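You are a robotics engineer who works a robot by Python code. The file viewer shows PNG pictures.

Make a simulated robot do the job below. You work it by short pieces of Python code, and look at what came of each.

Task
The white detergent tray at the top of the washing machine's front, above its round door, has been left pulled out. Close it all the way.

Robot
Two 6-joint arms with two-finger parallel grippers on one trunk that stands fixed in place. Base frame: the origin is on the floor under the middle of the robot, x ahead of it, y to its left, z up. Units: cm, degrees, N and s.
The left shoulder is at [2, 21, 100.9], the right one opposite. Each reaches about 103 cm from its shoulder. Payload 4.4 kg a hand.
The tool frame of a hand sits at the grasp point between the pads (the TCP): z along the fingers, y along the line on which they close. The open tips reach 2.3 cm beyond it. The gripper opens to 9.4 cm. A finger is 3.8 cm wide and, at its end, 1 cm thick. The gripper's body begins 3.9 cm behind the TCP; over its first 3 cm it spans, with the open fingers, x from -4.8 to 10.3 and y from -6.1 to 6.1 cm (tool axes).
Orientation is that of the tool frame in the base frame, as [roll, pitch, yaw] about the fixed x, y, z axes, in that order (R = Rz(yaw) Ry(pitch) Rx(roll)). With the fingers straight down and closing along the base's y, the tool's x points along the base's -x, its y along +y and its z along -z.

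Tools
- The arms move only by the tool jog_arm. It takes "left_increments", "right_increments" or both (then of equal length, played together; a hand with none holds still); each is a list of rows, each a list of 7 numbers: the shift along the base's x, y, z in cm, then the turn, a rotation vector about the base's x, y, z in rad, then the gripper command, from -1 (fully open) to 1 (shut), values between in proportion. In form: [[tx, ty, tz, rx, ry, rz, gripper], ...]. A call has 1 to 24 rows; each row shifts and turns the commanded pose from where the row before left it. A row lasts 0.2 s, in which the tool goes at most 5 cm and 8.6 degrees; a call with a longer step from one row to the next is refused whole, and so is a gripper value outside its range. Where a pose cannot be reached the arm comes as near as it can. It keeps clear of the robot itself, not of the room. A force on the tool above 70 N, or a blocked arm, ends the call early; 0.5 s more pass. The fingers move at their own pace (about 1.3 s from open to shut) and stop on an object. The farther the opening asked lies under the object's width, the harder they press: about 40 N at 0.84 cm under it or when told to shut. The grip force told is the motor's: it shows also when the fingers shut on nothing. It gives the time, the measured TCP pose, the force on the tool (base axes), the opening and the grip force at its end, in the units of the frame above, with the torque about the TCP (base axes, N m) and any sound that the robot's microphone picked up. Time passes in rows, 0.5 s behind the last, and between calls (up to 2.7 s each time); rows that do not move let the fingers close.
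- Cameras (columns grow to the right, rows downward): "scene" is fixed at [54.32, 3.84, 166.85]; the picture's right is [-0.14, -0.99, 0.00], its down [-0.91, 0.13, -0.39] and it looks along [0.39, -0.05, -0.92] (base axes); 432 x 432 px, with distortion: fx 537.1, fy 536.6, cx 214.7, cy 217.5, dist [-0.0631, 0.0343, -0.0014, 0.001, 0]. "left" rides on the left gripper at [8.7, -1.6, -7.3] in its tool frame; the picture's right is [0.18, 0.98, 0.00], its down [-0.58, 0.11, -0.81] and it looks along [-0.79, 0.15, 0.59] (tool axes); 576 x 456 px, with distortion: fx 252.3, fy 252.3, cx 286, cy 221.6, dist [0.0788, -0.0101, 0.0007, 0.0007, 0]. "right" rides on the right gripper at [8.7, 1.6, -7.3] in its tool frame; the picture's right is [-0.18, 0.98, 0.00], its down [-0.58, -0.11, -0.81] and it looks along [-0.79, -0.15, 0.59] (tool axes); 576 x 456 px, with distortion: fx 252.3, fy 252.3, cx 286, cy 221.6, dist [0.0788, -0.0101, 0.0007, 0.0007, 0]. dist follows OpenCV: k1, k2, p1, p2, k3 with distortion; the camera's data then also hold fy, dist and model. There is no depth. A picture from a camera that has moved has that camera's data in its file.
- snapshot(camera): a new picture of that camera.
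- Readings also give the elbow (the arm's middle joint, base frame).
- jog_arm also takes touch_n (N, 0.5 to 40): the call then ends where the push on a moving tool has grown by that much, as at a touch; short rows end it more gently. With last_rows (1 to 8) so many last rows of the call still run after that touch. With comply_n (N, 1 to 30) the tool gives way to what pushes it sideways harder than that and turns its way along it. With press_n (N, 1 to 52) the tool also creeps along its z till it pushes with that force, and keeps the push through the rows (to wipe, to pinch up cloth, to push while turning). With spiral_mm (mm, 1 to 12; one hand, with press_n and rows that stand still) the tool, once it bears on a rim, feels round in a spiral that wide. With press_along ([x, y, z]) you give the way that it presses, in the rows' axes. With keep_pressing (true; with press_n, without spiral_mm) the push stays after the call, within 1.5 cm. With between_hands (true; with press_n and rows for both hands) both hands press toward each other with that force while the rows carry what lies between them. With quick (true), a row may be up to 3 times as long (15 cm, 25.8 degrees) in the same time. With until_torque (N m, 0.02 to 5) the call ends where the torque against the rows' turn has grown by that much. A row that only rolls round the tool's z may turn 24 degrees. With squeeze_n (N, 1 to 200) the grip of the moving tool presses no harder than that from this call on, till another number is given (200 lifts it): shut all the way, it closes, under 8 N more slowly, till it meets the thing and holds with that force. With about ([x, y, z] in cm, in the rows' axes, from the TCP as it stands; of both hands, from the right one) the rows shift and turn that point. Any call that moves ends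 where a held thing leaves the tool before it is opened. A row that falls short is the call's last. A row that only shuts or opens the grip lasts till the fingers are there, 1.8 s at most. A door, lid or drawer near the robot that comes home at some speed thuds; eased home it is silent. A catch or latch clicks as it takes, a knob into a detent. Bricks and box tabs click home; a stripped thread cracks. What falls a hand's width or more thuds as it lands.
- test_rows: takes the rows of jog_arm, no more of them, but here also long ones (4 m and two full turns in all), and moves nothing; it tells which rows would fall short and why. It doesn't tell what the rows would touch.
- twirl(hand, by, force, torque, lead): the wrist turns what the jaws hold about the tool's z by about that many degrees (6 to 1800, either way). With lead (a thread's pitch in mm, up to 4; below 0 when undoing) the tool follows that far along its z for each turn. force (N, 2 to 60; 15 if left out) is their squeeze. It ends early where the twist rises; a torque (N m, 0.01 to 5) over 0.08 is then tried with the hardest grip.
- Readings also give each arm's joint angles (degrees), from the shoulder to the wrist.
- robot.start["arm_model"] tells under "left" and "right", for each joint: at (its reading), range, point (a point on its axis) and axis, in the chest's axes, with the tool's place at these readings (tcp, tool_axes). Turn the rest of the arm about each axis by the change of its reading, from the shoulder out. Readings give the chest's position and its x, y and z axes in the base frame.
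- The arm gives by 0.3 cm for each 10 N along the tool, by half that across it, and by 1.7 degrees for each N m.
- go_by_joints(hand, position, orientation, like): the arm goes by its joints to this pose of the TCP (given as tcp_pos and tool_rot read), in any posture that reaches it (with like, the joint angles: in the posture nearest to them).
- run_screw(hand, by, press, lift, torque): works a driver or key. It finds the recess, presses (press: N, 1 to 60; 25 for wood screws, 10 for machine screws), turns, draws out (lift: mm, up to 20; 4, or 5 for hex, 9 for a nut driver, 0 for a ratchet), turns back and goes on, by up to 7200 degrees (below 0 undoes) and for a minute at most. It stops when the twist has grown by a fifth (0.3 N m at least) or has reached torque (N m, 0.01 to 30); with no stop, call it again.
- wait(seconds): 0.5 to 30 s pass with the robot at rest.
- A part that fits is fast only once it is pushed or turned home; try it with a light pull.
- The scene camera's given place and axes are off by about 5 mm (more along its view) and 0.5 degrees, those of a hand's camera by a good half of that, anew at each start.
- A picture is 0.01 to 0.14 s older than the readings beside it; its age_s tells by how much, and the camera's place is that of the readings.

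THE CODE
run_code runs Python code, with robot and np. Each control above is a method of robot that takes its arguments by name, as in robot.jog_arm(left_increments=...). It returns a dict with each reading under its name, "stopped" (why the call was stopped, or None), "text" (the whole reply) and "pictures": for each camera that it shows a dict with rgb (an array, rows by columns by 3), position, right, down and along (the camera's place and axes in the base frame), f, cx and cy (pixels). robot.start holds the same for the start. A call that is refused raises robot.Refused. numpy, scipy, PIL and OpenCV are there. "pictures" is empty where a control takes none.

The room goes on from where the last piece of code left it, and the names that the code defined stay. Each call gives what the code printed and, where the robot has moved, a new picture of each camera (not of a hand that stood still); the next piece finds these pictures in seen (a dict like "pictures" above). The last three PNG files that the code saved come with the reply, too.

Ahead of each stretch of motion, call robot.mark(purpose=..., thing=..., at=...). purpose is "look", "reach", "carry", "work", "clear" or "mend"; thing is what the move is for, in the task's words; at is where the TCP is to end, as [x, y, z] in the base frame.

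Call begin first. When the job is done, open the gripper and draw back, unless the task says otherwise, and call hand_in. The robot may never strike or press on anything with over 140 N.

Request:
begin()

```text
The code runs in /workdir/runs/start0.
time_s: 0.0
left_tcp_pos: [61.49, 29.24, 98.06]
left_tool_rot: [-179.9, -0.1, 180.0]
left_ft_force: [0.6, 0.7, -0.8]
left_torque: [0.0, 0.03, -0.01]
left_finger_gap: 9.39
left_grip_force: 0.1
left_joint angles: [-3.5, 31.3, 0.0, 103.6, -26.6, 49.6, 21.7]
left_elbow: [29.91, 32.22, 137.01]
right_tcp_pos: [56.66, -18.98, 99.21]
right_tool_rot: [-179.9, 0.0, 180.0]
right_ft_force: [-0.2, 0.0, -0.3]
right_torque: [0.0, 0.02, -0.03]
right_finger_gap: 9.4
right_grip_force: 0.0
right_joint angles: [-14.3, 28.8, 0.0, 112.9, -27.1, 46.8, 34.5]
right_elbow: [27.32, -28.28, 139.8]
chest position: [0.03, -0.0, 100.82]
chest axes: [[1.0, 0.0, 0.0], [0.0, 1.0, 0.0], [0.0, 0.0, 1.0]]
at 0 s; pictures: scene, right, left
```

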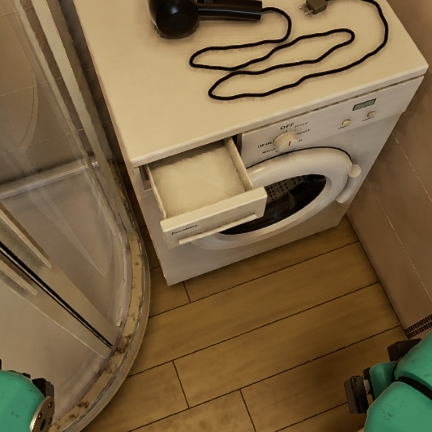

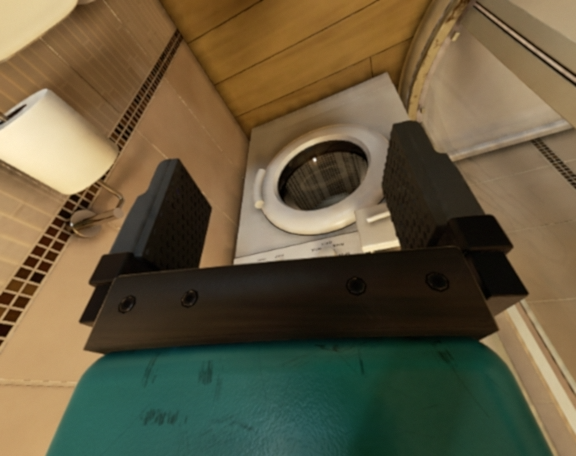

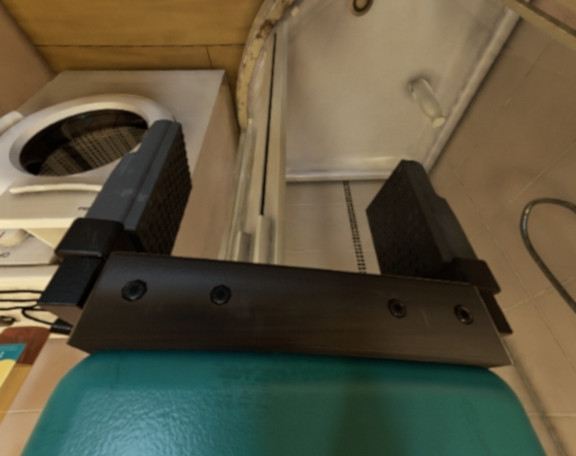

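```python
from PIL import Image
import cv2
S=robot.start
print(S.keys())
for k,p in S['pictures'].items():
    print(k,{a:(b if a!='rgb' else b.shape) for a,b in p.items()})
    im=Image.fromarray(p['rgb'])
    im.resize((im.width*(3 if k=='scene' else 2),im.height*(3 if k=='scene' else 2)),Image.BICUBIC).save(k+'_big.png')
print(S['arm_model'])
```

```text
dict_keys(['stopped', 'text', 'time_s', 'left_tcp_pos', 'left_tool_rot', 'left_ft_force', 'left_torque', 'left_finger_gap', 'left_grip_force', 'left_joint angles', 'left_elbow', 'right_tcp_pos', 'right_tool_rot', 'right_ft_force', 'right_torque', 'right_finger_gap', 'right_grip_force', 'right_joint angles', 'right_elbow', 'chest position', 'chest axes', 'pictures', 'arm_model'])
scene {'position': array([ 54.32,   3.84, 166.85]), 'right': array([-0.1374, -0.9905,  0.    ]), 'down': array([-0.9116,  0.1265, -0.3911]), 'along': array([ 0.3874, -0.0537, -0.9204]), 'f': 537.1, 'cx': 214.7, 'cy': 217.5, 'fy': 536.6, 'dist': array([-0.0631,  0.0343, -0.0014,  0.001 ,  0.    ]), 'model': 'radial', 'age_s': 0.046, 'rgb': (432, 432, 3)}
right {'position': array([ 48.03, -17.31, 106.52]), 'right': array([ 1.836e-01,  9.830e-01, -1.000e-04]), 'down': array([ 0.5811, -0.1085,  0.8065]), 'along': array([ 0.7929, -0.1482, -0.5911]), 'f': 252.3, 'cx': 286.0, 'cy': 221.6, 'fy': 252.3, 'dist': array([ 0.0788, -0.0101,  0.0007,  0.0007,  0.    ]), 'model': 'radial', 'age_s': 0.044, 'rgb': (456, 576, 3)}
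left {'position': array([ 52.81,  27.44, 105.4 ]), 'right': array([-0.1832,  0.9831, -0.0025]), 'down': array([0.5805, 0.1102, 0.8068]), 'along': array([ 0.7935,  0.1463, -0.5908]), 'f': 252.3, 'cx': 286.0, 'cy': 221.6, 'fy': 252.3, 'dist': array([ 0.0788, -0.0101,  0.0007,  0.0007,  0.    ]), 'model': 'radial', 'age_s': 0.028, 'rgb': (456, 576, 3)}
{'left': {'at': [-3.47, 31.31, 0.0, 103.58, -26.62, 49.58, 21.68], 'range': [[-129.0, 129.0], [-84.0, 118.0], [0.0, 0.0], [2.0, 147.0], [-164.0, 164.0], [-115.0, 115.0], [-172.0, 172.0]], 'point': [[2.0, 14.84, -16.77], [2.0, 20.96, 0.0], [9.28, 24.66, 11.41], [29.75, 32.35, 36.1], [41.02, 29.83, 31.21], [61.45, 29.29, 14.88], [61.45, 29.28, 7.88]], 'axis': [[0.0, 0.3429, 0.9394], [0.0606, 0.9376, -0.3423], [0.0, 0.0, 0.0], [0.0606, 0.9376, -0.3423], [-0.7073, 0.2823, 0.6482], [0.3697, 0.9291, -0.0012], [0.0002, 0.0013, 1.0]], 'slides': [False, False, False, False, False, False, False], 'tcp': [61.45, 29.27, -2.82], 'tool_axes': [[-1.0, 0.0004, 0.0002], [0.0004, 1.0, -0.0013], [-0.0002, -0.0013, -1.0]]}, 'right': {'at': [-14.31, 28.79, 0.0, 112.86, -27.09, 46.83, 34.48], 'range': [[-129.0, 129.0], [-84.0, 118.0], [0.0, 0.0], [2.0, 147.0], [-164.0, 164.0], [-115.0, 115.0], [-172.0, 172.0]], 'point': [[2.0, -14.84, -16.77], [2.0, -20.96, 0.0], [8.55, -23.61, 12.12], [27.31, -28.27, 38.85], [37.55, -23.51, 33.41], [56.69, -18.93, 16.17], [56.69, -18.93, 9.17]], 'axis': [[0.0, 0.3429, -0.9394], [-0.2471, 0.9102, 0.3323], [0.0, 0.0, 0.0], [-0.2471, 0.9102, 0.3323], [0.6012, 0.4129, -0.6842], [-0.5661, 0.8243, 0.0001], [-0.0001, 0.0001, -1.0]], 'slides': [False, False, False, False, False, False, False], 'tcp': [56.69, -18.93, -1.53], 'tool_axes': [[-1.0, 0.0, 0.0001], [0.0, 1.0, 0.0001], [-0.0001, 0.0001, -1.0]]}}
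at 0 s; pictures: scene_big.png, right_big.png, left_big.png
```

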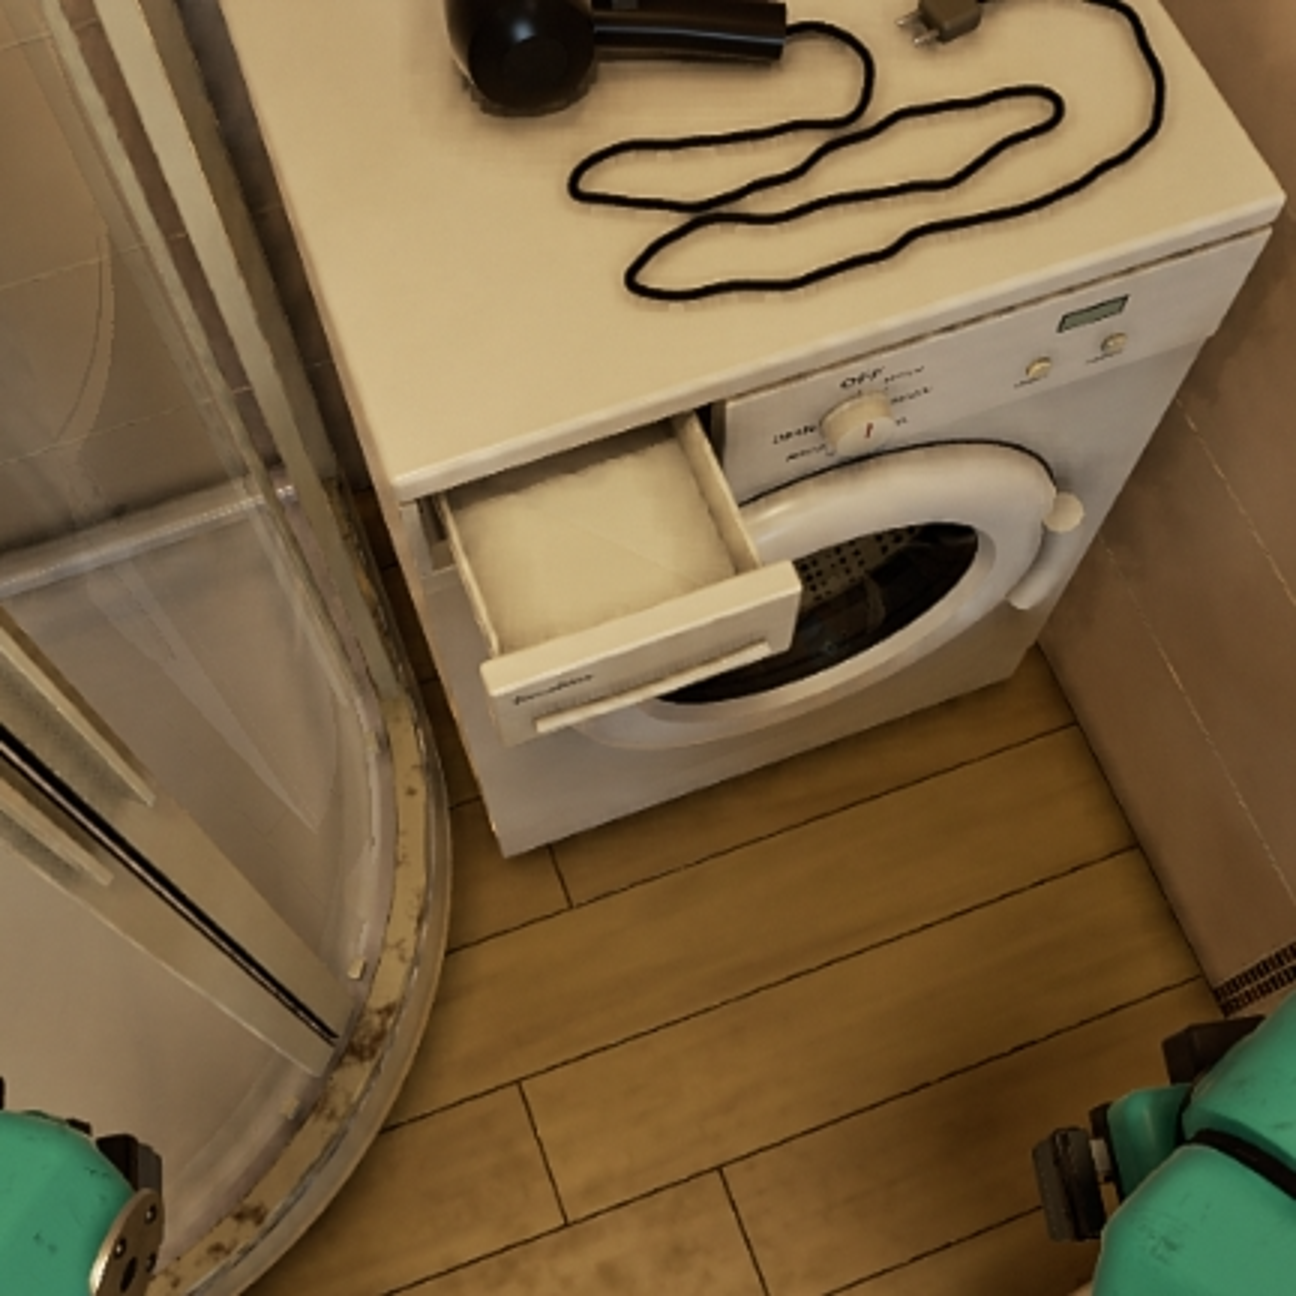

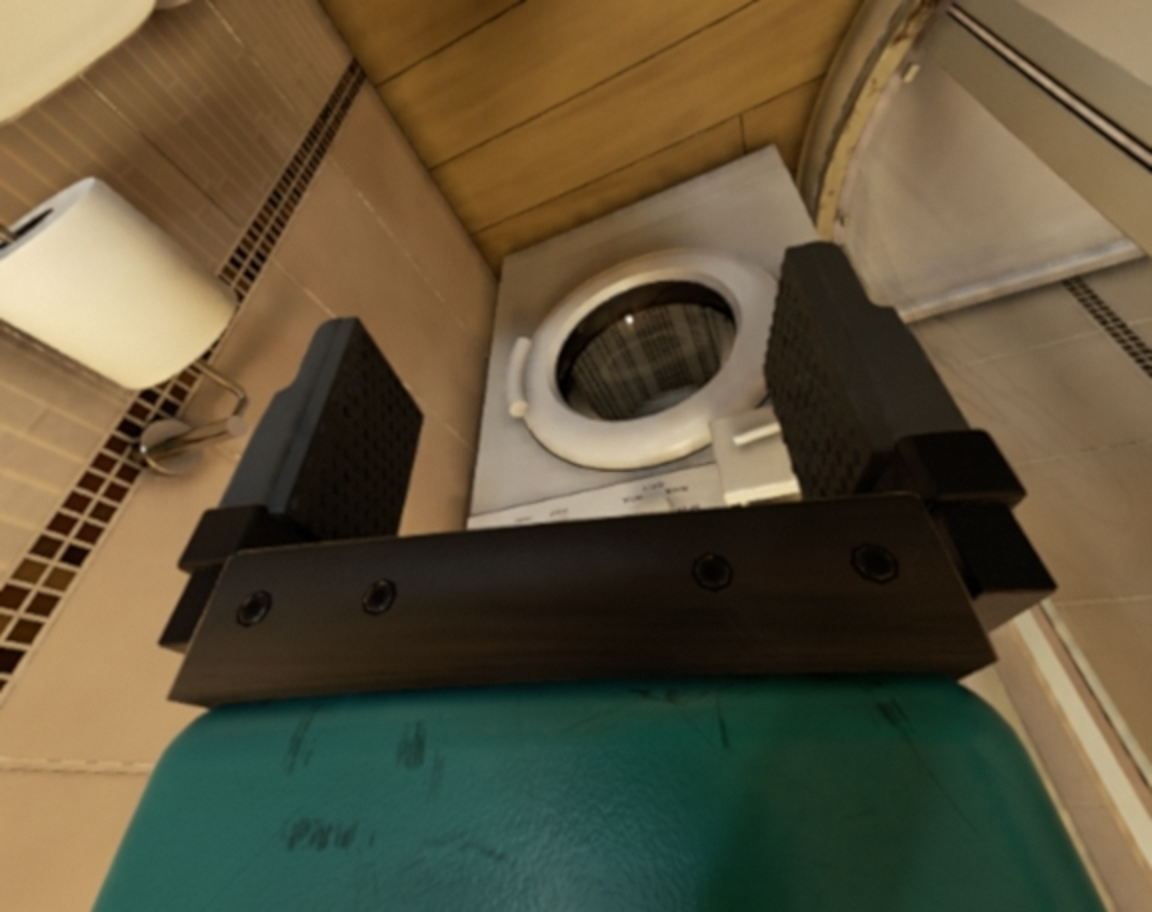

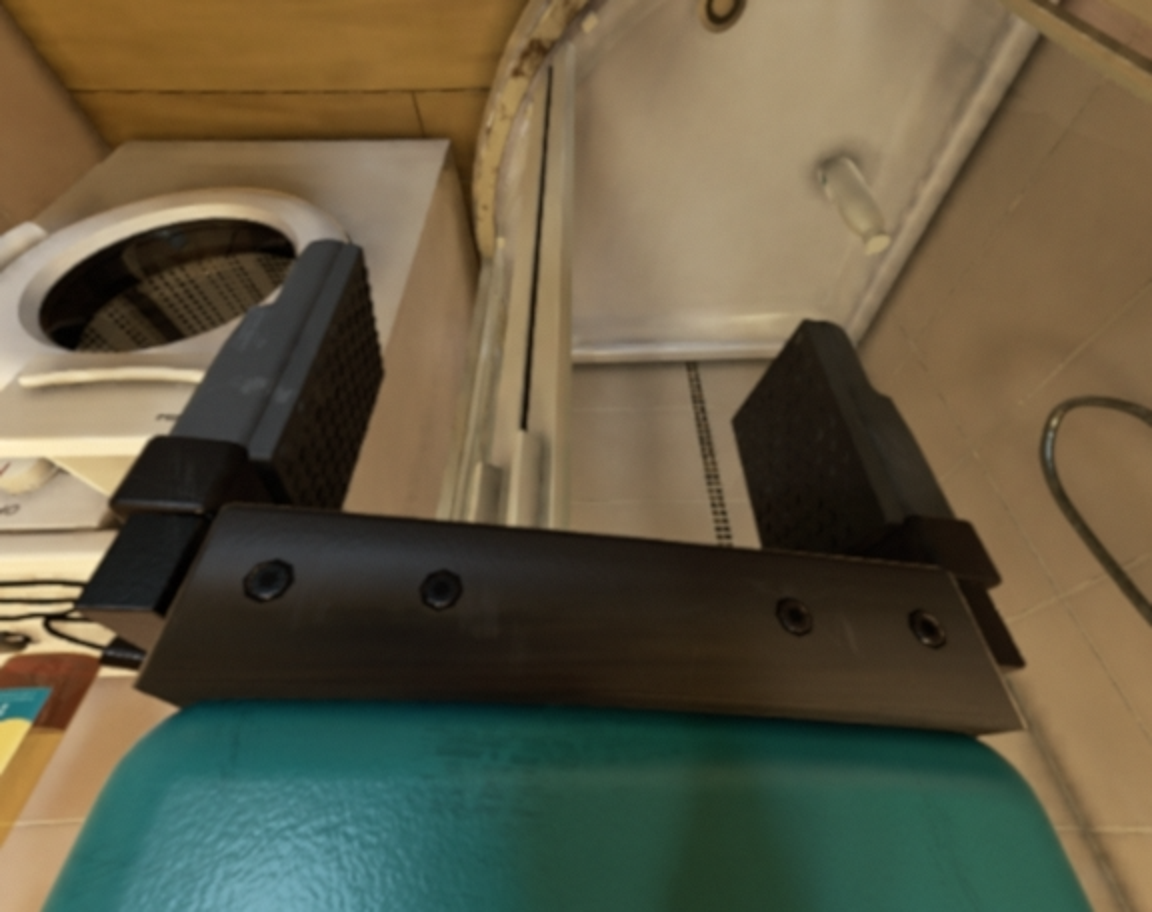

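```python
from PIL import ImageDraw
def crop(p,x0,y0,x1,y1,s,name,step=10):
    im=Image.fromarray(p['rgb']).crop((x0,y0,x1,y1)).resize(((x1-x0)*s,(y1-y0)*s),Image.BICUBIC)
    d=ImageDraw.Draw(im)
    for x in range((x0//step+1)*step,x1,step):
        X=(x-x0+.5)*s; d.line([(X,0),(X,8)],fill=(255,0,0)); d.text((X+2,8),str(x),fill=(255,0,0))
        for y in range((y0//step+1)*step,y1,step):
            Y=(y-y0+.5)*s; d.ellipse([X-1,Y-1,X+1,Y+1],fill=(255,0,0))
    for y in range((y0//step+1)*step,y1,step):
        Y=(y-y0+.5)*s; d.line([(0,Y),(8,Y)],fill=(255,0,0)); d.text((10,Y-5),str(y),fill=(255,0,0))
    im.save(name)
P=S['pictures']
crop(P['scene'],120,120,290,260,7,'a.png')
crop(P['right'],330,185,420,270,11,'b.png')
crop(P['left'],0,160,120,300,8,'c.png')
```

```text
at 0 s; pictures: a.png, b.png, c.png
```

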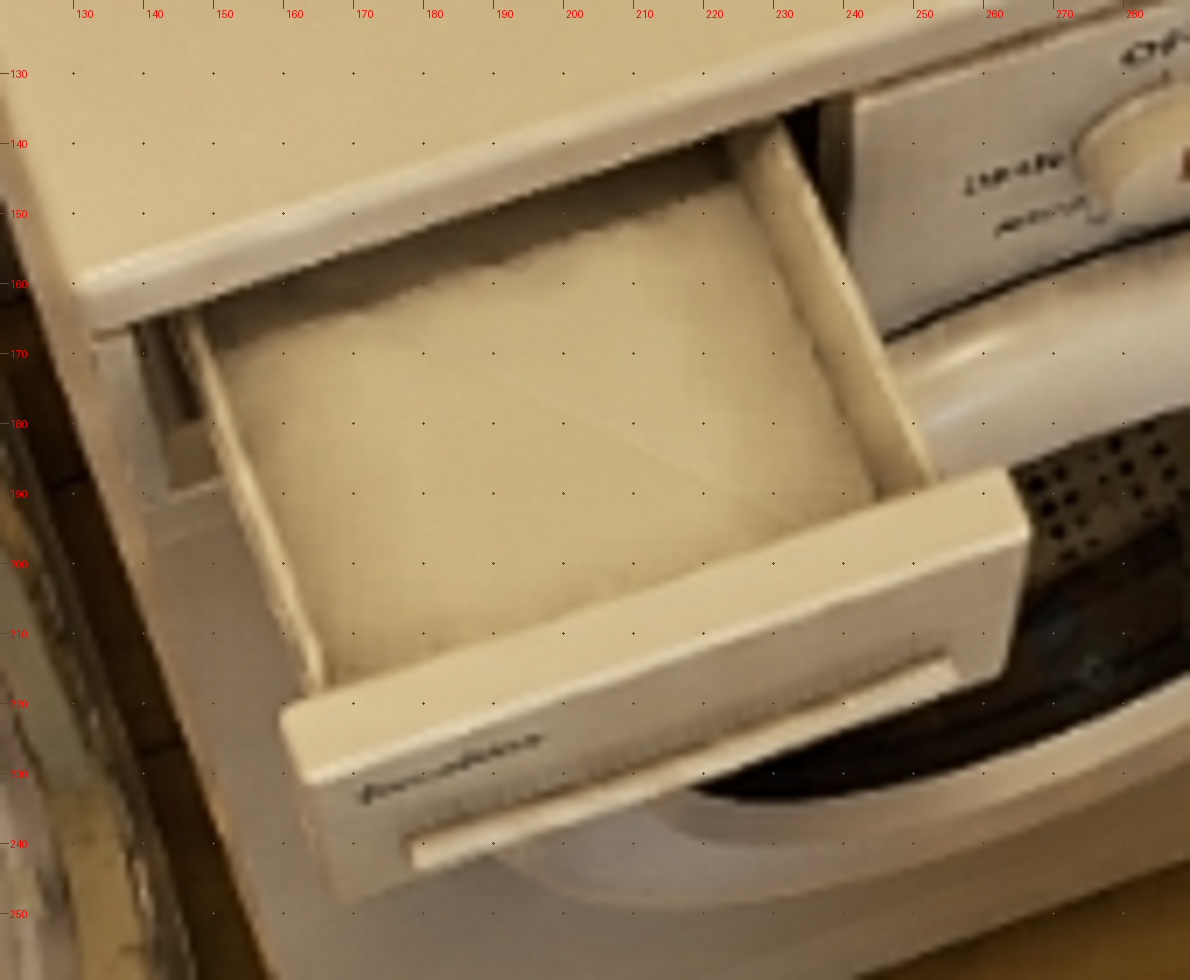

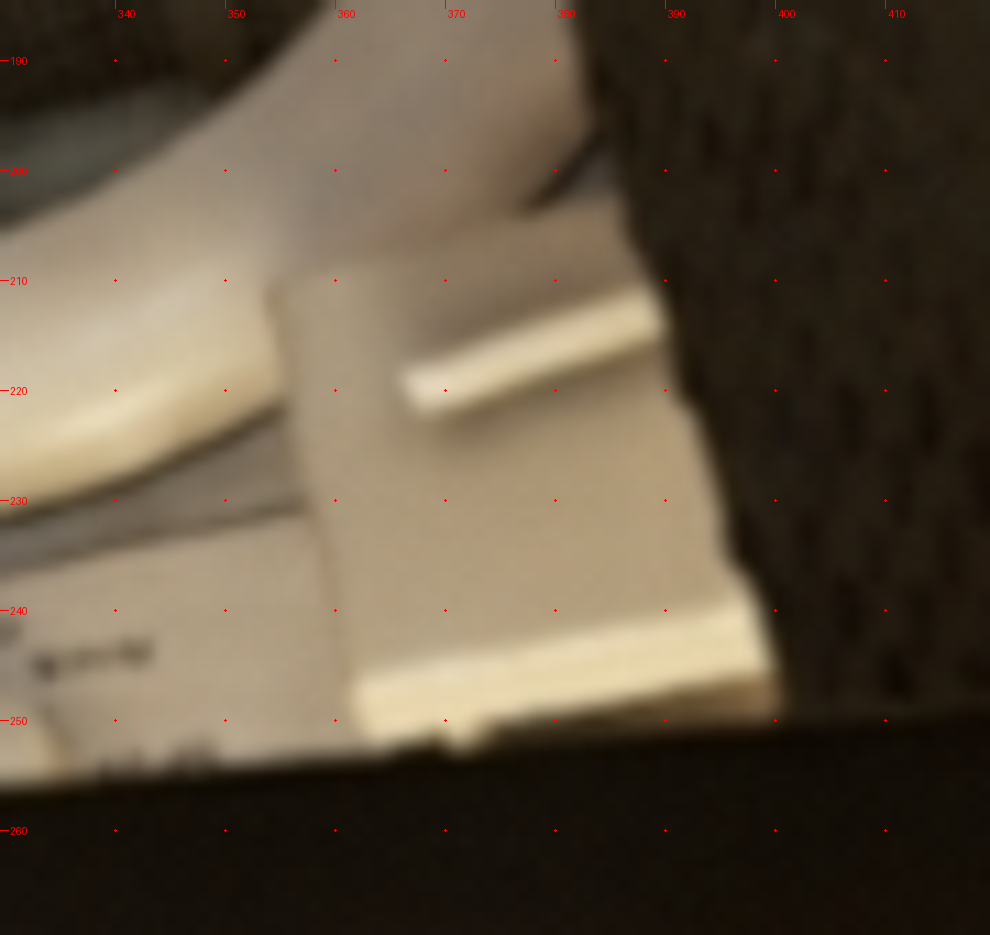

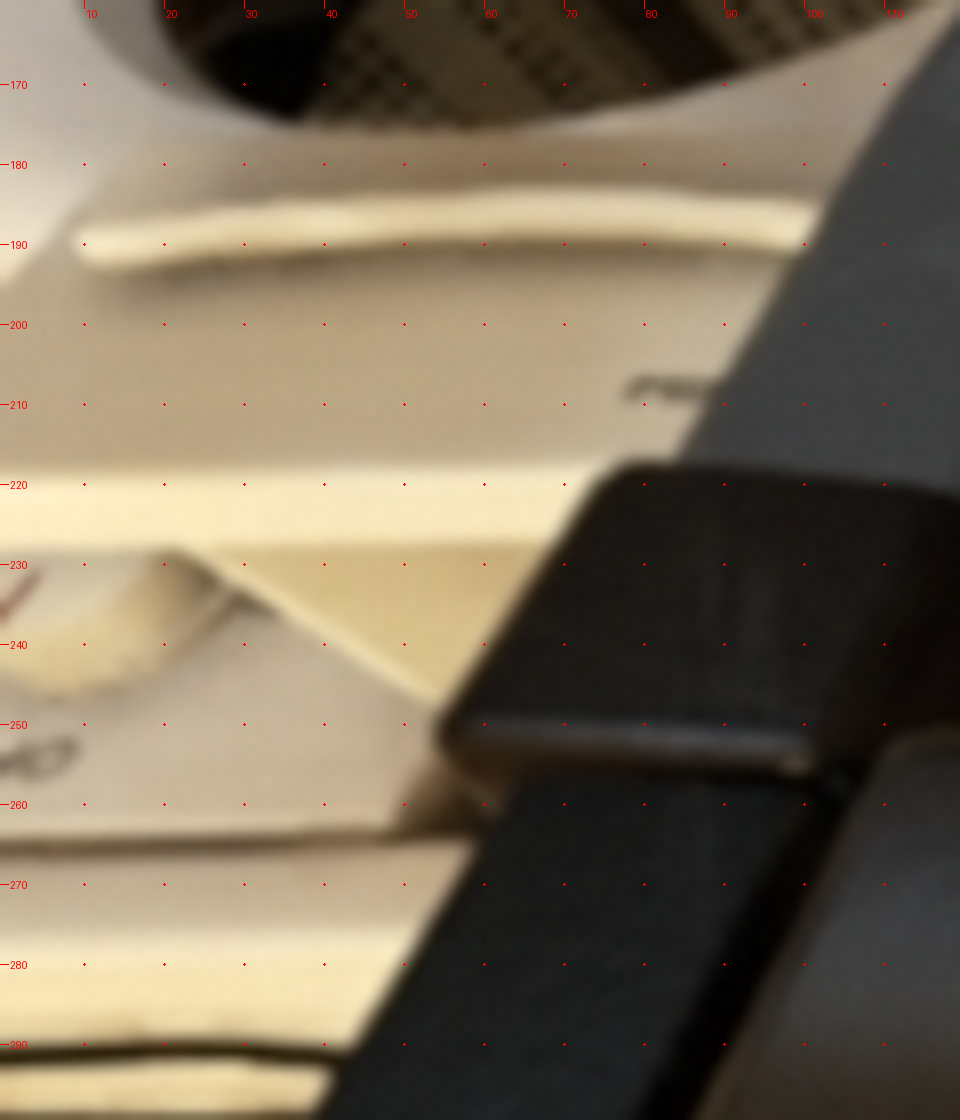

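```python
np.set_printoptions(precision=2,suppress=True)
def ray(p,u,v):
    K=np.array([[p['f'],0,p['cx']],[0,p['fy'],p['cy']],[0,0,1]])
    n=cv2.undistortPoints(np.array([[[u,v]]],float),K,np.array(p['dist']))[0,0]
    d=n[0]*np.array(p['right'])+n[1]*np.array(p['down'])+np.array(p['along'])
    return np.array(p['position'],float),d/np.linalg.norm(d)
def tri(*obs):
    A=np.zeros((3,3));b=np.zeros(3);R=[]
    for p,u,v in obs:
        o,d=ray(p,u,v);M=np.eye(3)-np.outer(d,d);A+=M;b+=M@o;R.append((o,M))
    x=np.linalg.solve(A,b)
    return x,np.array([np.linalg.norm(M@(x-o)) for o,M in R])
def onz(p,u,v,z):
    o,d=ray(p,u,v);return o+d*(z-o[2])/d[2]
def proj(p,X):
    X=np.atleast_2d(np.array(X,float))-p['position']
    C=np.stack([X@p['right'],X@p['down'],X@p['along']],1)
    K=np.array([[p['f'],0,p['cx']],[0,p['fy'],p['cy']],[0,0,1]])
    return cv2.projectPoints(C,np.zeros(3),np.zeros(3),K,np.array(p['dist']))[0][:,0]
s,r,l=P['scene'],P['right'],P['left']
print('top right front',tri((s,266.5,195.5),(r,361.5,246.5)))
print('top right back',tri((s,262.7,186.2),(r,363,252.5)))
print('bot right front',tri((s,262.7,216),(r,354,210)))
print('lip right',tri((s,255.5,215),(r,367,220),(l,9.5,190.5)))
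print('mach bot left',tri((s,168,285.5),(r,387,72.5),(l,224,70)))
print('mach bot right',tri((s,336.5,225.5),(r,251.5,127.5),(l,62,71)))
for z in (80,81,82,83):
    print(z,[onz(s,*q,z) for q in [(266.5,195.5),(163,231.5),(262.7,186.2),(159.5,221)]])
for z in (85,):
    a,b=[onz(s,*q,z) for q in [(131,160.5),(427.5,65)]];print(a,b,np.degrees(np.arctan2(*(b-a)[[0,1]]*[1,-1])),np.linalg.norm(a-b))
```

```text
top right front (array([ 93.4 , -10.74,  80.87]), array([0.11, 0.11]))
top right back (array([ 95.15, -10.38,  81.25]), array([0.05, 0.05]))
bot right front (array([ 93.34, -10.78,  71.71]), array([0.15, 0.15]))
lip right (array([91.37, -9.03, 76.53]), array([0.42, 0.43, 0.35]))
mach bot left (array([102.7 ,  12.34,  -0.65]), array([0.57, 0.54, 0.24]))
mach bot right (array([115.45, -46.4 ,  -0.12]), array([0.67, 0.83, 0.51]))
80 [array([ 93.84, -10.99,  80.  ]), array([89.49,  8.04, 80.  ]), array([ 95.76, -10.64,  80.  ]), array([91.54,  8.45, 80.  ])]
81 [array([ 93.38, -10.82,  81.  ]), array([89.08,  8.  , 81.  ]), array([ 95.28, -10.47,  81.  ]), array([91.11,  8.4 , 81.  ])]
82 [array([ 92.93, -10.65,  82.  ]), array([88.68,  7.95, 82.  ]), array([ 94.81, -10.3 ,  82.  ]), array([90.69,  8.35, 82.  ])]
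83 [array([ 92.47, -10.48,  83.  ]), array([88.27,  7.9 , 83.  ]), array([ 94.33, -10.14,  83.  ]), array([90.26,  8.29, 83.  ])]
[101.44  12.    85.  ] [114.5  -45.48  85.  ] 12.810094626482396 58.939687717901414
at 0 s; pictures: none, as the robot has not moved
```

```python
a=np.radians(12.6); D=np.array([np.cos(a),np.sin(a),0]); E=np.array([-np.sin(a),np.cos(a),0])
def de(x): x=np.array(x); return np.array([x@D,x@E,x[2]])
print('tray',[de(onz(s,*q,81)) for q in [(266.5,195.5),(163,231.5),(262.7,186.2),(159.5,221)]])
print('panel corner',tri((s,242,133.5),(l,48.5,263.5)), de(tri((s,242,133.5),(l,48.5,263.5))[0]))
for z in (81,81.5,82): print('panel',z,de(onz(s,242,133.5,z)),de(onz(s,423,77,z)))
print('top',de(onz(s,131,160.5,85)),de(onz(s,427.5,65,85)))
print('bottom',de([102.7,12.34,0]),de([115.45,-46.4,0]))
print('shower floor outline')
for q in [(400,600),(430,720),(450,820),(450,920),(430,1020),(390,1120),(330,1210),(250,1290)]:
    print(onz(s,q[0]/3,q[1]/3,0))
print('door edge bottom',tri((s,337/3,1040/3),(l,551/2,68/2),(r,950/2,10/2)))
print('shower rail z=15')
for q in [(330,500),(370,700),(395,780),(390,900),(360,1000),(320,1090),(250,1170),(170,1240)]:
    print(onz(s,q[0]/3,q[1]/3,16))
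crop(s,0,0,170,432,3,'a.png',20)
crop(l,190,0,330,270,4,'b.png',20)
crop(r,390,0,576,220,5,'c.png',20)
```

```text
tray [array([ 88.78, -30.93,  81.  ]), array([ 88.68, -11.63,  81.  ]), array([ 90.71, -31.  ,  81.  ]), array([ 90.75, -11.68,  81.  ])]
panel corner (array([105.84,  -8.48,  82.08]), array([0.14, 0.14])) [101.44 -31.36  82.08]
panel 81 [102.18 -31.59  81.  ] [101.88 -70.01  81.  ]
panel 81.5 [101.89 -31.45  81.5 ] [101.6  -69.65  81.5 ]
panel 82 [101.61 -31.32  82.  ] [101.32 -69.29  82.  ]
top [101.61 -10.42  85.  ] [101.83 -69.36  85.  ]
bottom [102.92 -10.36   0.  ] [102.55 -70.47   0.  ]
shower floor outline
[134.84  20.85   0.  ]
[119.75  18.7    0.  ]
[107.94  17.57   0.  ]
[96.97 18.59  0.  ]
[86.77 21.63  0.  ]
[77.26 26.55  0.  ]
[69.34 33.18  0.  ]
[62.85 41.48  0.  ]
door edge bottom (array([83.08, 29.52, 13.07]), array([0.56, 0.12, 0.58]))
shower rail z=15
[139.86  25.7   16.  ]
[116.45  23.09  16.  ]
[107.64  21.26  16.  ]
[95.6  22.71 16.  ]
[86.39 26.27 16.  ]
[78.6  30.55 16.  ]
[72.3  37.33 16.  ]
[67.16 44.77 16.  ]
at 0 s; pictures: a.png, b.png, c.png
```

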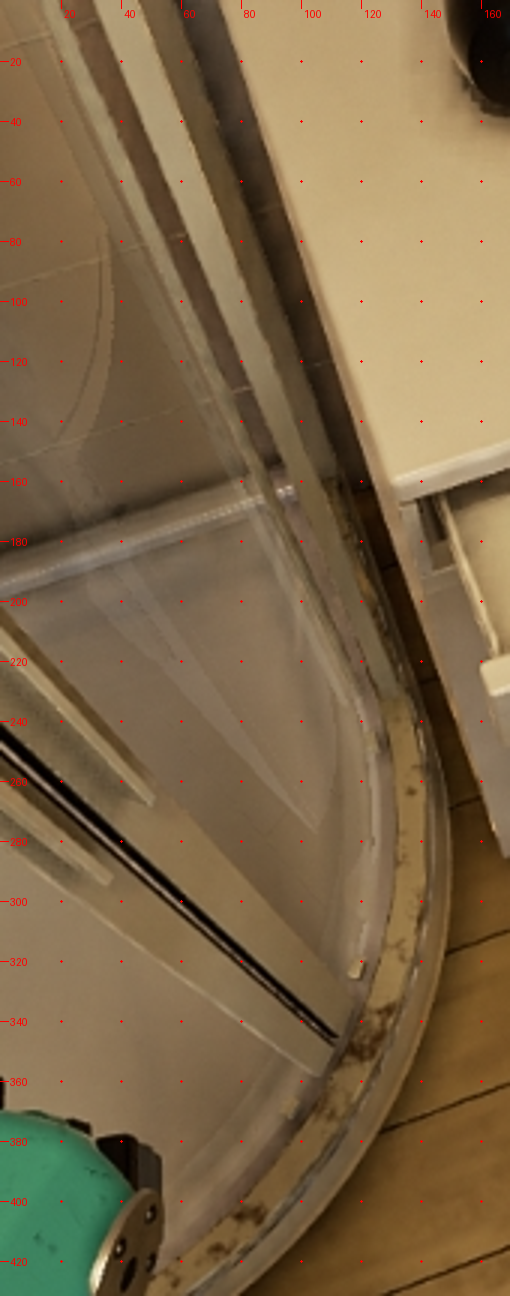

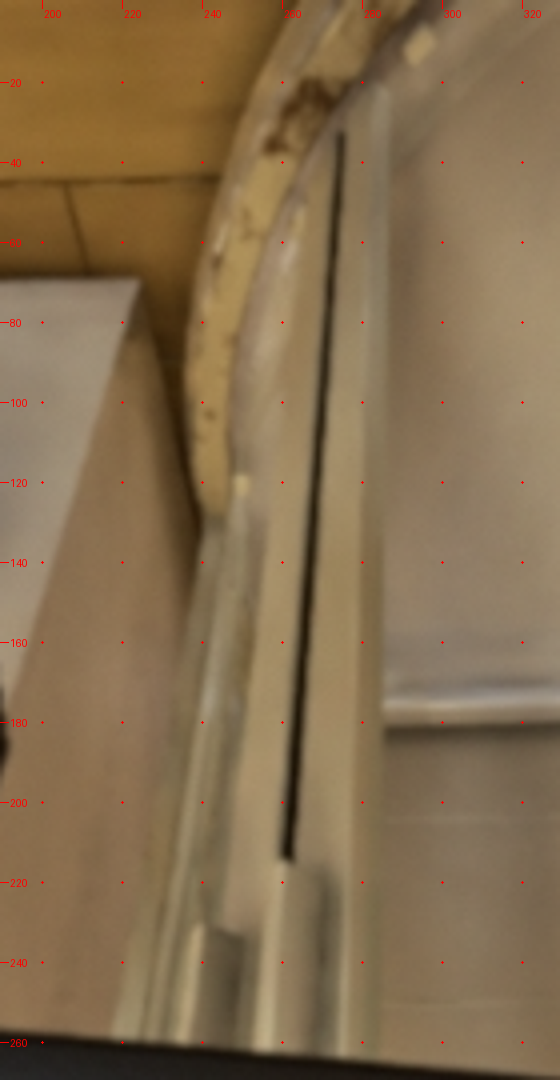

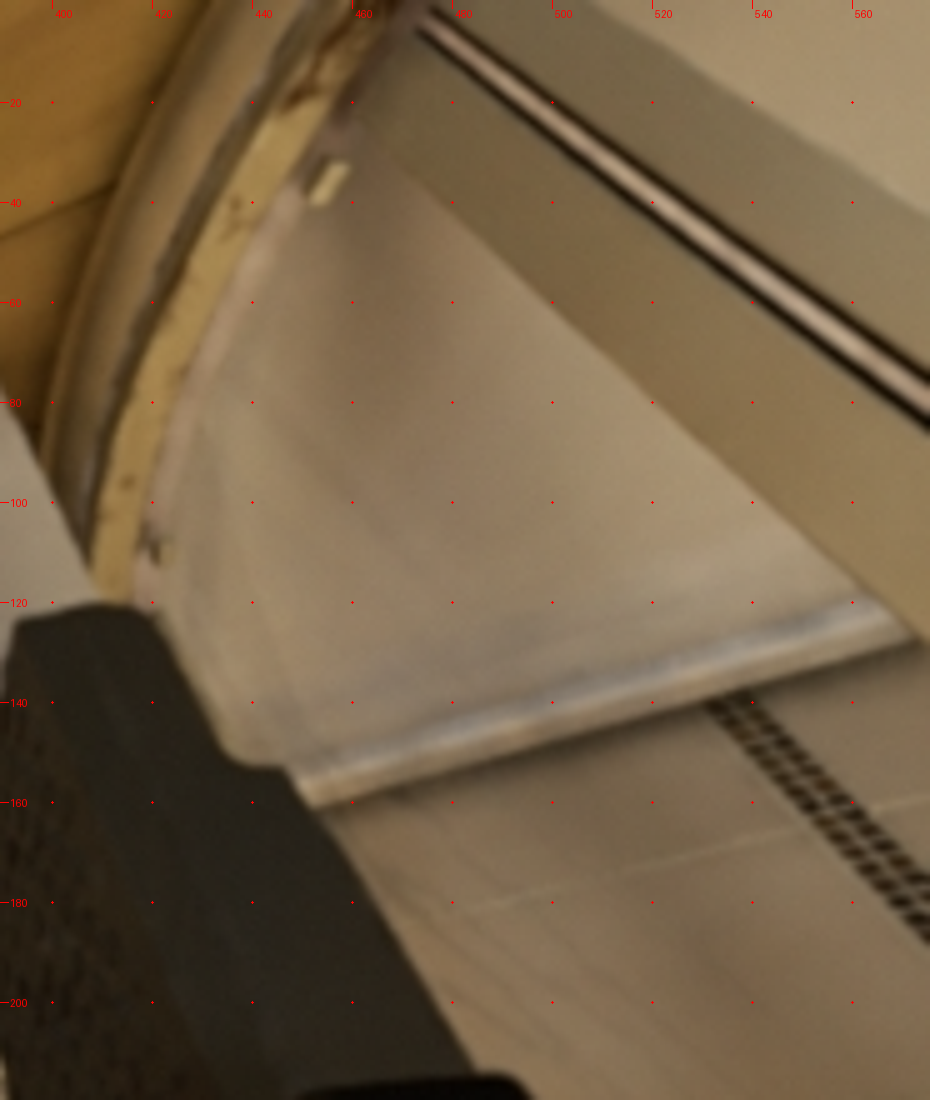

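```python
from scipy.spatial.transform import Rotation as Rot
def Rof(rpy): return Rot.from_euler('xyz',rpy,degrees=True)
p0=np.array(S['left_tcp_pos']);R0=Rof(S['left_tool_rot'])
def Rtool(yaw,down):
    return Rot.from_euler('z',yaw,degrees=True)*Rot.from_euler('y',-(90-down),degrees=True)*Rof([180,0,180])
def W(d,e,z): return d*D+e*E+np.array([0,0,z])
for e,z,yaw,down in [(-15,79,0,12),(-15,79,-7,12),(-17,79,0,12),(-15,79,12.6,10),(-21,79,-5,12)]:
    R=Rtool(yaw,down); tz=R.as_matrix()[:,2]
    pre=W(85,e,z)-2.3*tz
    rows=[list(pre-p0)+list((R*R0.inv()).as_rotvec())+[1]]+[list(D*14)+[0,0,0,1]]+[list(D*.5)+[0,0,0,1]]*10
    t=robot.test_rows(left_increments=rows)
    print(e,z,yaw,down,tz,'\n',t['text'],'\n')
```

```text
-15 79 0 12 [ 0.98  0.   -0.21] 
 left hand would fall short: row 1, 2, 3, 4, 5, 6, 7, 8, 10, 11, 12 (row 1: joint 4 at its end (1 is at the shoulder); short by 6.7 cm and 15.0 degrees; no clear posture reaches the last pose from here) 

-15 79 -7 12 [ 0.97 -0.12 -0.21] 
 left hand would fall short: row 1, 2, 3, 4, 5, 6, 7, 8, 9, 10, 11, 12 (row 1: joint 4 at its end (1 is at the shoulder); short by 12.4 cm and 27.0 degrees; no clear posture reaches the last pose from here) 

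-17 79 0 12 [ 0.98  0.   -0.21] 
 left hand would fall short: row 1, 2, 3, 4, 9, 10, 11, 12 (row 1: joint 4 at its end (1 is at the shoulder); short by 4.9 cm and 11.0 degrees; no clear posture reaches the last pose from here) 

-15 79 12.6 10 [ 0.96  0.21 -0.17] 
 left hand would fall short: row 8, 9, 10, 11, 12 (row 8: the arm is stretched; short by 0.4 cm and 0.0 degrees; no clear posture reaches the last pose from here) 

-21 79 -5 12 [ 0.97 -0.09 -0.21] 
 left hand would fall short: row 1, 2, 3, 4, 5, 6, 7, 8, 9, 10, 11, 12 (row 1: joint 4 at its end (1 is at the shoulder); short by 8.6 cm and 16.0 degrees; no clear posture reaches the last pose from here)
at 0 s; pictures: scene
```

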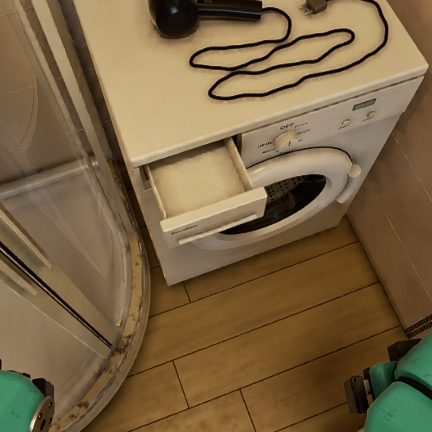

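```python
from scipy.optimize import least_squares
M=S['arm_model']['left']; CH=np.array(S['chest position'])
def fk(q,M=M):
    R=np.eye(3);t=np.zeros(3);pts=[]
    for i in range(7):
        ax=np.array(M['axis'][i]);pt=np.array(M['point'][i])
        pts.append(R@pt+t+CH)
        if not ax.any(): continue
        Ri=Rot.from_rotvec(ax/np.linalg.norm(ax)*np.radians(q[i]-M['at'][i])).as_matrix()
        t=t+R@(pt-Ri@pt);R=R@Ri
    return R@np.array(M['tcp'])+t+CH,R@np.array(M['tool_axes']).T,np.array(pts)
idx=[0,1,3,4,5,6]
lo=np.array(M['range'])[idx,0];hi=np.array(M['range'])[idx,1]
def ik(p,R,q0):
    def full(x): q=np.zeros(7);q[idx]=x;return q
    def f(x):
        pp,RR,_=fk(full(x));return np.r_[pp-p,30*Rot.from_matrix(RR@R.as_matrix().T).as_rotvec()]
    o=least_squares(f,np.clip(np.array(q0)[idx],lo+1e-3,hi-1e-3),bounds=(lo,hi))
    return full(o.x),np.linalg.norm(o.fun)
q0=np.array(S['left_joint angles'])
for el in (2,5,10,15,20,25,30):
    q=q0.copy();q[3]=el;pts=fk(q)[2];print(el,np.linalg.norm(pts[5]-pts[1]))
for e,z,yaw,down in [(-15,79,12.6,10),(-15,79,0,25),(-15,79,5,20),(-15,79,-5,25),(-15,79,0,35)]:
    R=Rtool(yaw,down); tz=R.as_matrix()[:,2]
    pre=W(85,e,z)-2.3*tz; q=q0; rv=(R*R0.inv()).as_rotvec()
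    for t in np.linspace(0,1,11): q,er=ik(p0+t*(pre-p0),Rot.from_rotvec(rv*t)*R0,q)
    print(e,z,yaw,down)
    for d in (85,89,95,99,101,102,103,104):
        q,er=ik(W(d,e,z)-2.3*tz,R,q);print('  ',d,q,round(er,2))
```

```text
2 84.28280493556926
5 84.52297813856092
10 84.79673497159918
15 84.91187919175101
20 84.86818021469342
25 84.66572554337728
30 84.30492069033627
-15 79 12.6 10
   85 [  -6.37   75.77    0.     83.21 -156.25   65.43  152.03] 0.0
   89 [  -5.35   78.3     0.     74.42 -156.06   59.54  149.61] 0.0
   95 [  -4.07   83.82    0.     58.17 -154.37   49.49  144.86] 0.0
   99 [  -3.42   89.9     0.     42.64 -150.92   40.9   139.3 ] 0.0
   101 [  -3.27   95.58    0.     29.54 -146.13   34.5   133.13] 0.0
   102 [  -3.42  101.52    0.     16.71 -139.15   28.97  125.02] 0.29
   103 [  -3.15  101.27    0.     16.64 -139.35   28.24  125.06] 1.16
   104 [  -2.9   101.02    0.     16.58 -139.52   27.54  125.1 ] 2.03
-15 79 0 25
   85 [  -4.06   69.63    0.     85.19 -161.93   42.3   149.8 ] 0.0
   89 [  -3.21   72.36    0.     76.49 -160.83   36.51  147.4 ] 0.0
   95 [  -2.18   77.99    0.     60.9  -156.76   27.    141.64] 0.0
   99 [  -1.78   83.67    0.     47.26 -149.23   19.77  133.16] 0.0
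   101 [  -1.91   87.94    0.     38.09 -140.03   15.82  123.59] 0.0
   102 [  -2.32   91.07    0.     31.84 -130.59   13.82  114.06] 0.0
   103 [  -4.16   97.4     0.     19.47 -103.42   12.45   87.13] 0.14
   104 [  -3.92   97.28    0.     19.38 -103.56   12.03   87.12] 1.05
-15 79 5 20
   85 [  -5.05   71.5     0.     85.3  -159.19   50.93  150.65] 0.0
   89 [  -4.13   74.11    0.     76.66 -158.4    45.16  148.23] 0.0
   95 [  -2.99   79.58    0.     61.05 -155.34   35.58  143.  ] 0.0
   99 [  -2.47   85.19    0.     47.08 -150.03   27.99  136.33] 0.0
   101 [  -2.41   89.55    0.     37.24 -143.91   23.35  129.5 ] 0.0
   102 [  -2.59   92.94    0.     30.04 -137.55   20.49  122.76] 0.0
   103 [  -3.44   99.11    0.     17.63 -121.59   16.99  106.36] 0.27
   104 [  -3.2    98.93    0.     17.56 -121.6    16.49  106.24] 1.17
-15 79 -5 25
   85 [  -3.76   69.16    0.     84.49 -164.     38.83  148.86] 1.43
   89 [  -2.71   71.96    0.     75.55 -164.     32.73  147.41] 1.19
   95 [  -1.16   77.7     0.     59.36 -164.     22.37  145.42] 0.54
   99 [  -0.26   83.41    0.     45.06 -161.95   13.95  142.31] 0.0
   101 [  -0.26   87.76    0.     35.84 -152.9     9.45  133.07] 0.0
   102 [  -0.63   90.78    0.     30.29 -141.77    7.48  122.02] 0.0
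   103 [  -2.75   96.09    0.     21.38 -108.44    6.9    89.49] 0.0
   104 [ -3.31  97.09   0.    19.19 -99.03   7.03  80.25] 0.88
-15 79 0 35
   85 [  -5.35   67.87    0.     84.83 -149.46   32.39  139.93] 0.0
   89 [  -4.63   70.88    0.     76.28 -145.43   27.51  134.56] 0.0
   95 [  -4.12   76.97    0.     61.12 -132.98   20.4   120.53] 0.0
   99 [  -4.83   83.25    0.     47.23 -112.4    16.66   99.39] 0.0
   101 [ -6.61  89.28   0.    33.8  -86.09  16.88  73.06] 0.0
   102 [ -7.79  93.55   0.    23.49 -68.81  19.02  55.45] 0.55
   103 [ -7.46  93.5    0.    23.55 -69.86  18.4   56.26] 1.43
   104 [ -7.14  93.44   0.    23.59 -70.91  17.8   57.09] 2.31
at 0 s; pictures: none, as the robot has not moved
```

```python
def tool_on_y(p,u,v,y,pos,R):
    o,d=ray(p,u,v);Rm=R.as_matrix();o=Rm.T@(o-pos);d=Rm.T@d
    return o+d*(y-o[1])/d[1]
for q in [(180,123),(192,187),(172,254),(135,230)]: print(tool_on_y(l,*q,-4.7,p0,R0))
for q in [(402,161),(367,210),(381,273)]: print(tool_on_y(l,*q,4.7,p0,R0))
def ond(p,u,v,dd):
    o,d=ray(p,u,v);return de(o+d*(dd-o@D)/(d@D))
print('lip',[ond(s,*q,87.2) for q in [(179,243),(190,240),(218,230.5),(256,216.5)]],[ond(l,*q,87.2) for q in [(9,189),(60,184),(100,186)]])
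R1=Rtool(3,24); tz=R1.as_matrix()[:,2]
pre=W(84,-15,78.6)-2.3*tz; rv=(R1*R0.inv()).as_rotvec()
N=16
tt=np.linspace(0,1,N+1); ss=tt*tt*(3-2*tt)
rows=[list((pre-p0)*(ss[i+1]-ss[i]))+list(rv*(ss[i+1]-ss[i]))+[1] for i in range(N)]
q=q0
for t in ss:
    q,er=ik(p0+t*(pre-p0),Rot.from_rotvec(rv*t)*R0,q); pp,_,pts=fk(q);print(q,round(er,2),pp,pts[3],pts[5])
print(robot.test_rows(left_increments=rows+[list(D*17)+[0,0,0,1]]+[list(D*.4)+[0,0,0,1]]*7)['text'])
```

```text
[ 2.42 -4.7   1.37]
[-1.15 -4.7   1.45]
[-1.22 -4.7  -2.24]
[ 2.42 -4.7  -3.49]
[2.05 4.7  1.68]
[-1.46  4.7   1.64]
[-1.59  4.7  -2.11]
lip [array([ 87.2 , -13.77,  77.03]), array([ 87.2 , -15.83,  76.63]), array([ 87.2 , -21.2 ,  76.52]), array([ 87.2 , -28.59,  76.91])] [array([ 87.2 , -29.52,  76.23]), array([ 87.2 , -22.45,  75.23]), array([ 87.2 , -16.02,  75.78])]
[ -3.51  31.32   0.   103.46 -26.5   49.77  21.63] 0.0 [61.49 29.24 98.06] [ 29.78  32.33 136.92] [ 61.52  29.27 115.76]
[ -3.68  31.51   0.   103.71 -27.03  48.74  22.32] 0.0 [61.73 28.95 97.85] [ 29.91  32.21 136.87] [ 61.53  28.97 115.55]
[ -4.14  32.09   0.   104.42 -28.73  45.85  24.42] 0.0 [62.42 28.14 97.26] [ 30.27  31.88 136.68] [ 61.57  28.14 114.94]
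[ -4.78  33.05   0.   105.57 -31.97  41.36  28.24] 0.0 [63.49 26.87 96.35] [ 30.87  31.37 136.36] [ 61.64  26.84 113.95]
[ -5.46  34.41   0.   107.15 -37.72  35.64  34.57] 0.0 [64.87 25.23 95.17] [ 31.7   30.73 135.85] [ 61.73  25.16 112.58]
[ -5.84  36.18   0.   109.18 -47.92  29.23  45.13] 0.0 [66.51 23.29 93.76] [ 32.78  30.12 135.08] [ 61.86  23.16 110.84]
[ -5.36  38.38   0.   111.39 -65.99  23.37  62.77] 0.0 [68.34 21.12 92.2 ] [ 34.13  29.83 133.89] [ 62.05  20.93 108.74]
[ -3.74  41.21   0.   112.24 -91.76  20.44  86.91] 0.0 [70.3  18.8  90.53] [ 35.85  30.02 132.08] [ 62.33  18.53 106.33]
[  -2.39   44.83    0.    110.53 -115.41   21.35  108.85] 0.0 [72.32 16.41 88.8 ] [ 37.87  29.93 129.76] [ 62.7   16.05 103.65]
[  -2.07   48.92    0.    107.47 -131.82   24.75  124.3 ] 0.0 [74.34 14.01 87.07] [ 39.95  29.15 127.25] [ 63.18  13.57 100.8 ]
[  -2.4    53.17    0.    103.98 -142.28   29.32  134.33] 0.0 [76.3 11.7 85.4] [ 41.88  27.88 124.64] [63.77 11.16 97.89]
[  -3.     57.36    0.    100.33 -148.88   34.12  140.69] 0.0 [78.13  9.53 83.83] [ 43.56  26.38 122.01] [64.45  8.91 95.05]
[  -3.63   61.3     0.     96.63 -153.11   38.51  144.72] 0.0 [79.77  7.59 82.43] [ 44.93  24.87 119.47] [65.17  6.89 92.41]
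[  -4.19   64.77    0.     93.11 -155.85   42.13  147.23] 0.0 [81.15  5.94 81.25] [ 45.96  23.5  117.16] [65.86  5.19 90.12]
[  -4.62   67.55    0.     90.09 -157.6    44.78  148.75] 0.0 [82.22  4.68 80.33] [ 46.66  22.4  115.27] [66.45  3.87 88.32]
[  -4.89   69.39    0.     87.99 -158.59   46.4   149.56] 0.0 [82.91  3.86 79.74] [ 47.07  21.67 114.  ] [66.85  3.03 87.15]
[  -4.99   70.05    0.     87.21 -158.92   46.96  149.82] 0.0 [83.15  3.58 79.54] [ 47.21  21.41 113.54] [67.    2.73 86.73]
left hand would fall short: row 22, 23, 24 (row 22: the arm is stretched; short by 0.3 cm and 0.0 degrees; no clear posture reaches the last pose from here)
at 0 s; pictures: scene
```

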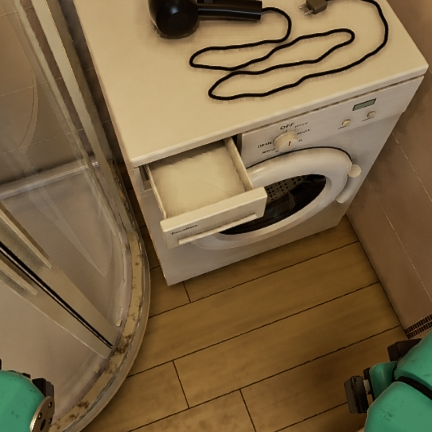

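```python
R1=Rtool(2,23); tz=R1.as_matrix()[:,2]
pre=W(84.3,-15,78.2)-2.3*tz; rv=(R1*R0.inv()).as_rotvec()
N=19
tt=np.linspace(0,1,N+1); ss=tt*tt*(3-2*tt)
rows=[list((pre-p0)*(ss[i+1]-ss[i]))+list(rv*(ss[i+1]-ss[i]))+[1] for i in range(N)]
t=robot.test_rows(left_increments=rows+[list(D*17)+[0,0,0,1]]+[list(D*.4)+[0,0,0,1]]*3)['text'];print(t)
if 'short' not in t:
    robot.mark(purpose='reach',thing='detergent tray',at=list(pre))
    o=robot.jog_arm(left_increments=rows);print(o['text'])
```

```text
every row is in reach
time_s: 4.3
left_tcp_pos: [83.45, 3.65, 79.1]
left_tool_rot: [-180.0, 67.1, -178.0]
left_ft_force: [0.3, 0.4, -1.0]
left_torque: [0.01, 0.0, 0.02]
left_finger_gap: 0.0
left_grip_force: 27.4
left_joint angles: [-4.4, 70.8, 0.0, 86.2, -161.6, 47.1, 150.9]
left_elbow: [47.36, 21.72, 112.92]
right_tcp_pos: [56.66, -18.97, 99.2]
right_tool_rot: [-179.9, 0.0, 180.0]
right_ft_force: [-0.4, 0.3, 0.0]
right_torque: [-0.01, 0.01, -0.03]
right_finger_gap: 9.4
right_grip_force: 0.1
right_joint angles: [-14.3, 28.8, 0.0, 112.9, -27.1, 46.8, 34.5]
right_elbow: [27.32, -28.28, 139.8]
left joints allow a turn about the tool's z of: [320.0, -20.0]
chest position: [0.03, -0.0, 100.82]
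chest axes: [[1.0, 0.0, 0.0], [0.0, 1.0, 0.0], [0.0, 0.0, 1.0]]
at 4 s; pictures: scene, left
```

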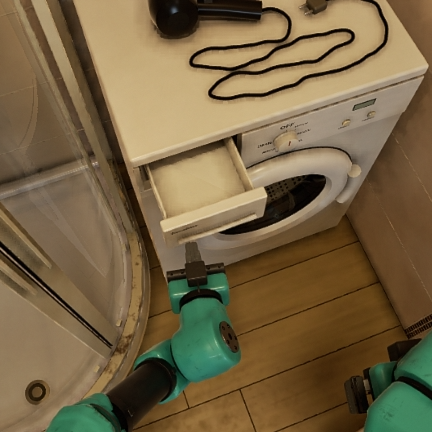

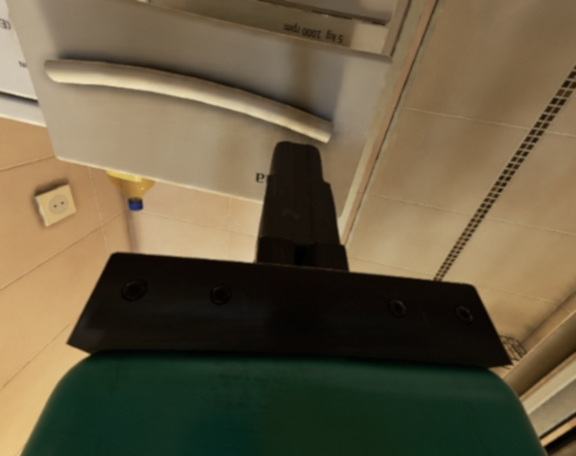

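```python
l2=seen['left'];s2=seen['scene']
for n,a_,b_ in [('TL',(163,231.5),(340,217)),('TR',(266.5,195.5),(56,159)),('BL',(168.5,248.5),(392,57)),('lipL',(179,242),(331,131)),('lipR',(255.5,215),(48,69))]:
    x,e=tri((s,*a_),(l2,*b_));print(n,de(x),e)
crop(s2,130,170,290,310,7,'a.png')
Image.fromarray(l2['rgb']).rotate(180).resize((1152,912),Image.BICUBIC).save('b.png')
```

```text
TL [ 88.25 -11.31  81.92] [0.29 0.29]
TR [ 88.22 -30.84  81.95] [0.23 0.23]
BL [ 88.44 -11.47  72.48] [0.41 0.41]
lipL [ 87.61 -13.54  76.31] [0.34 0.34]
lipR [ 87.55 -28.93  76.33] [0.25 0.25]
at 4 s; pictures: a.png, b.png
```

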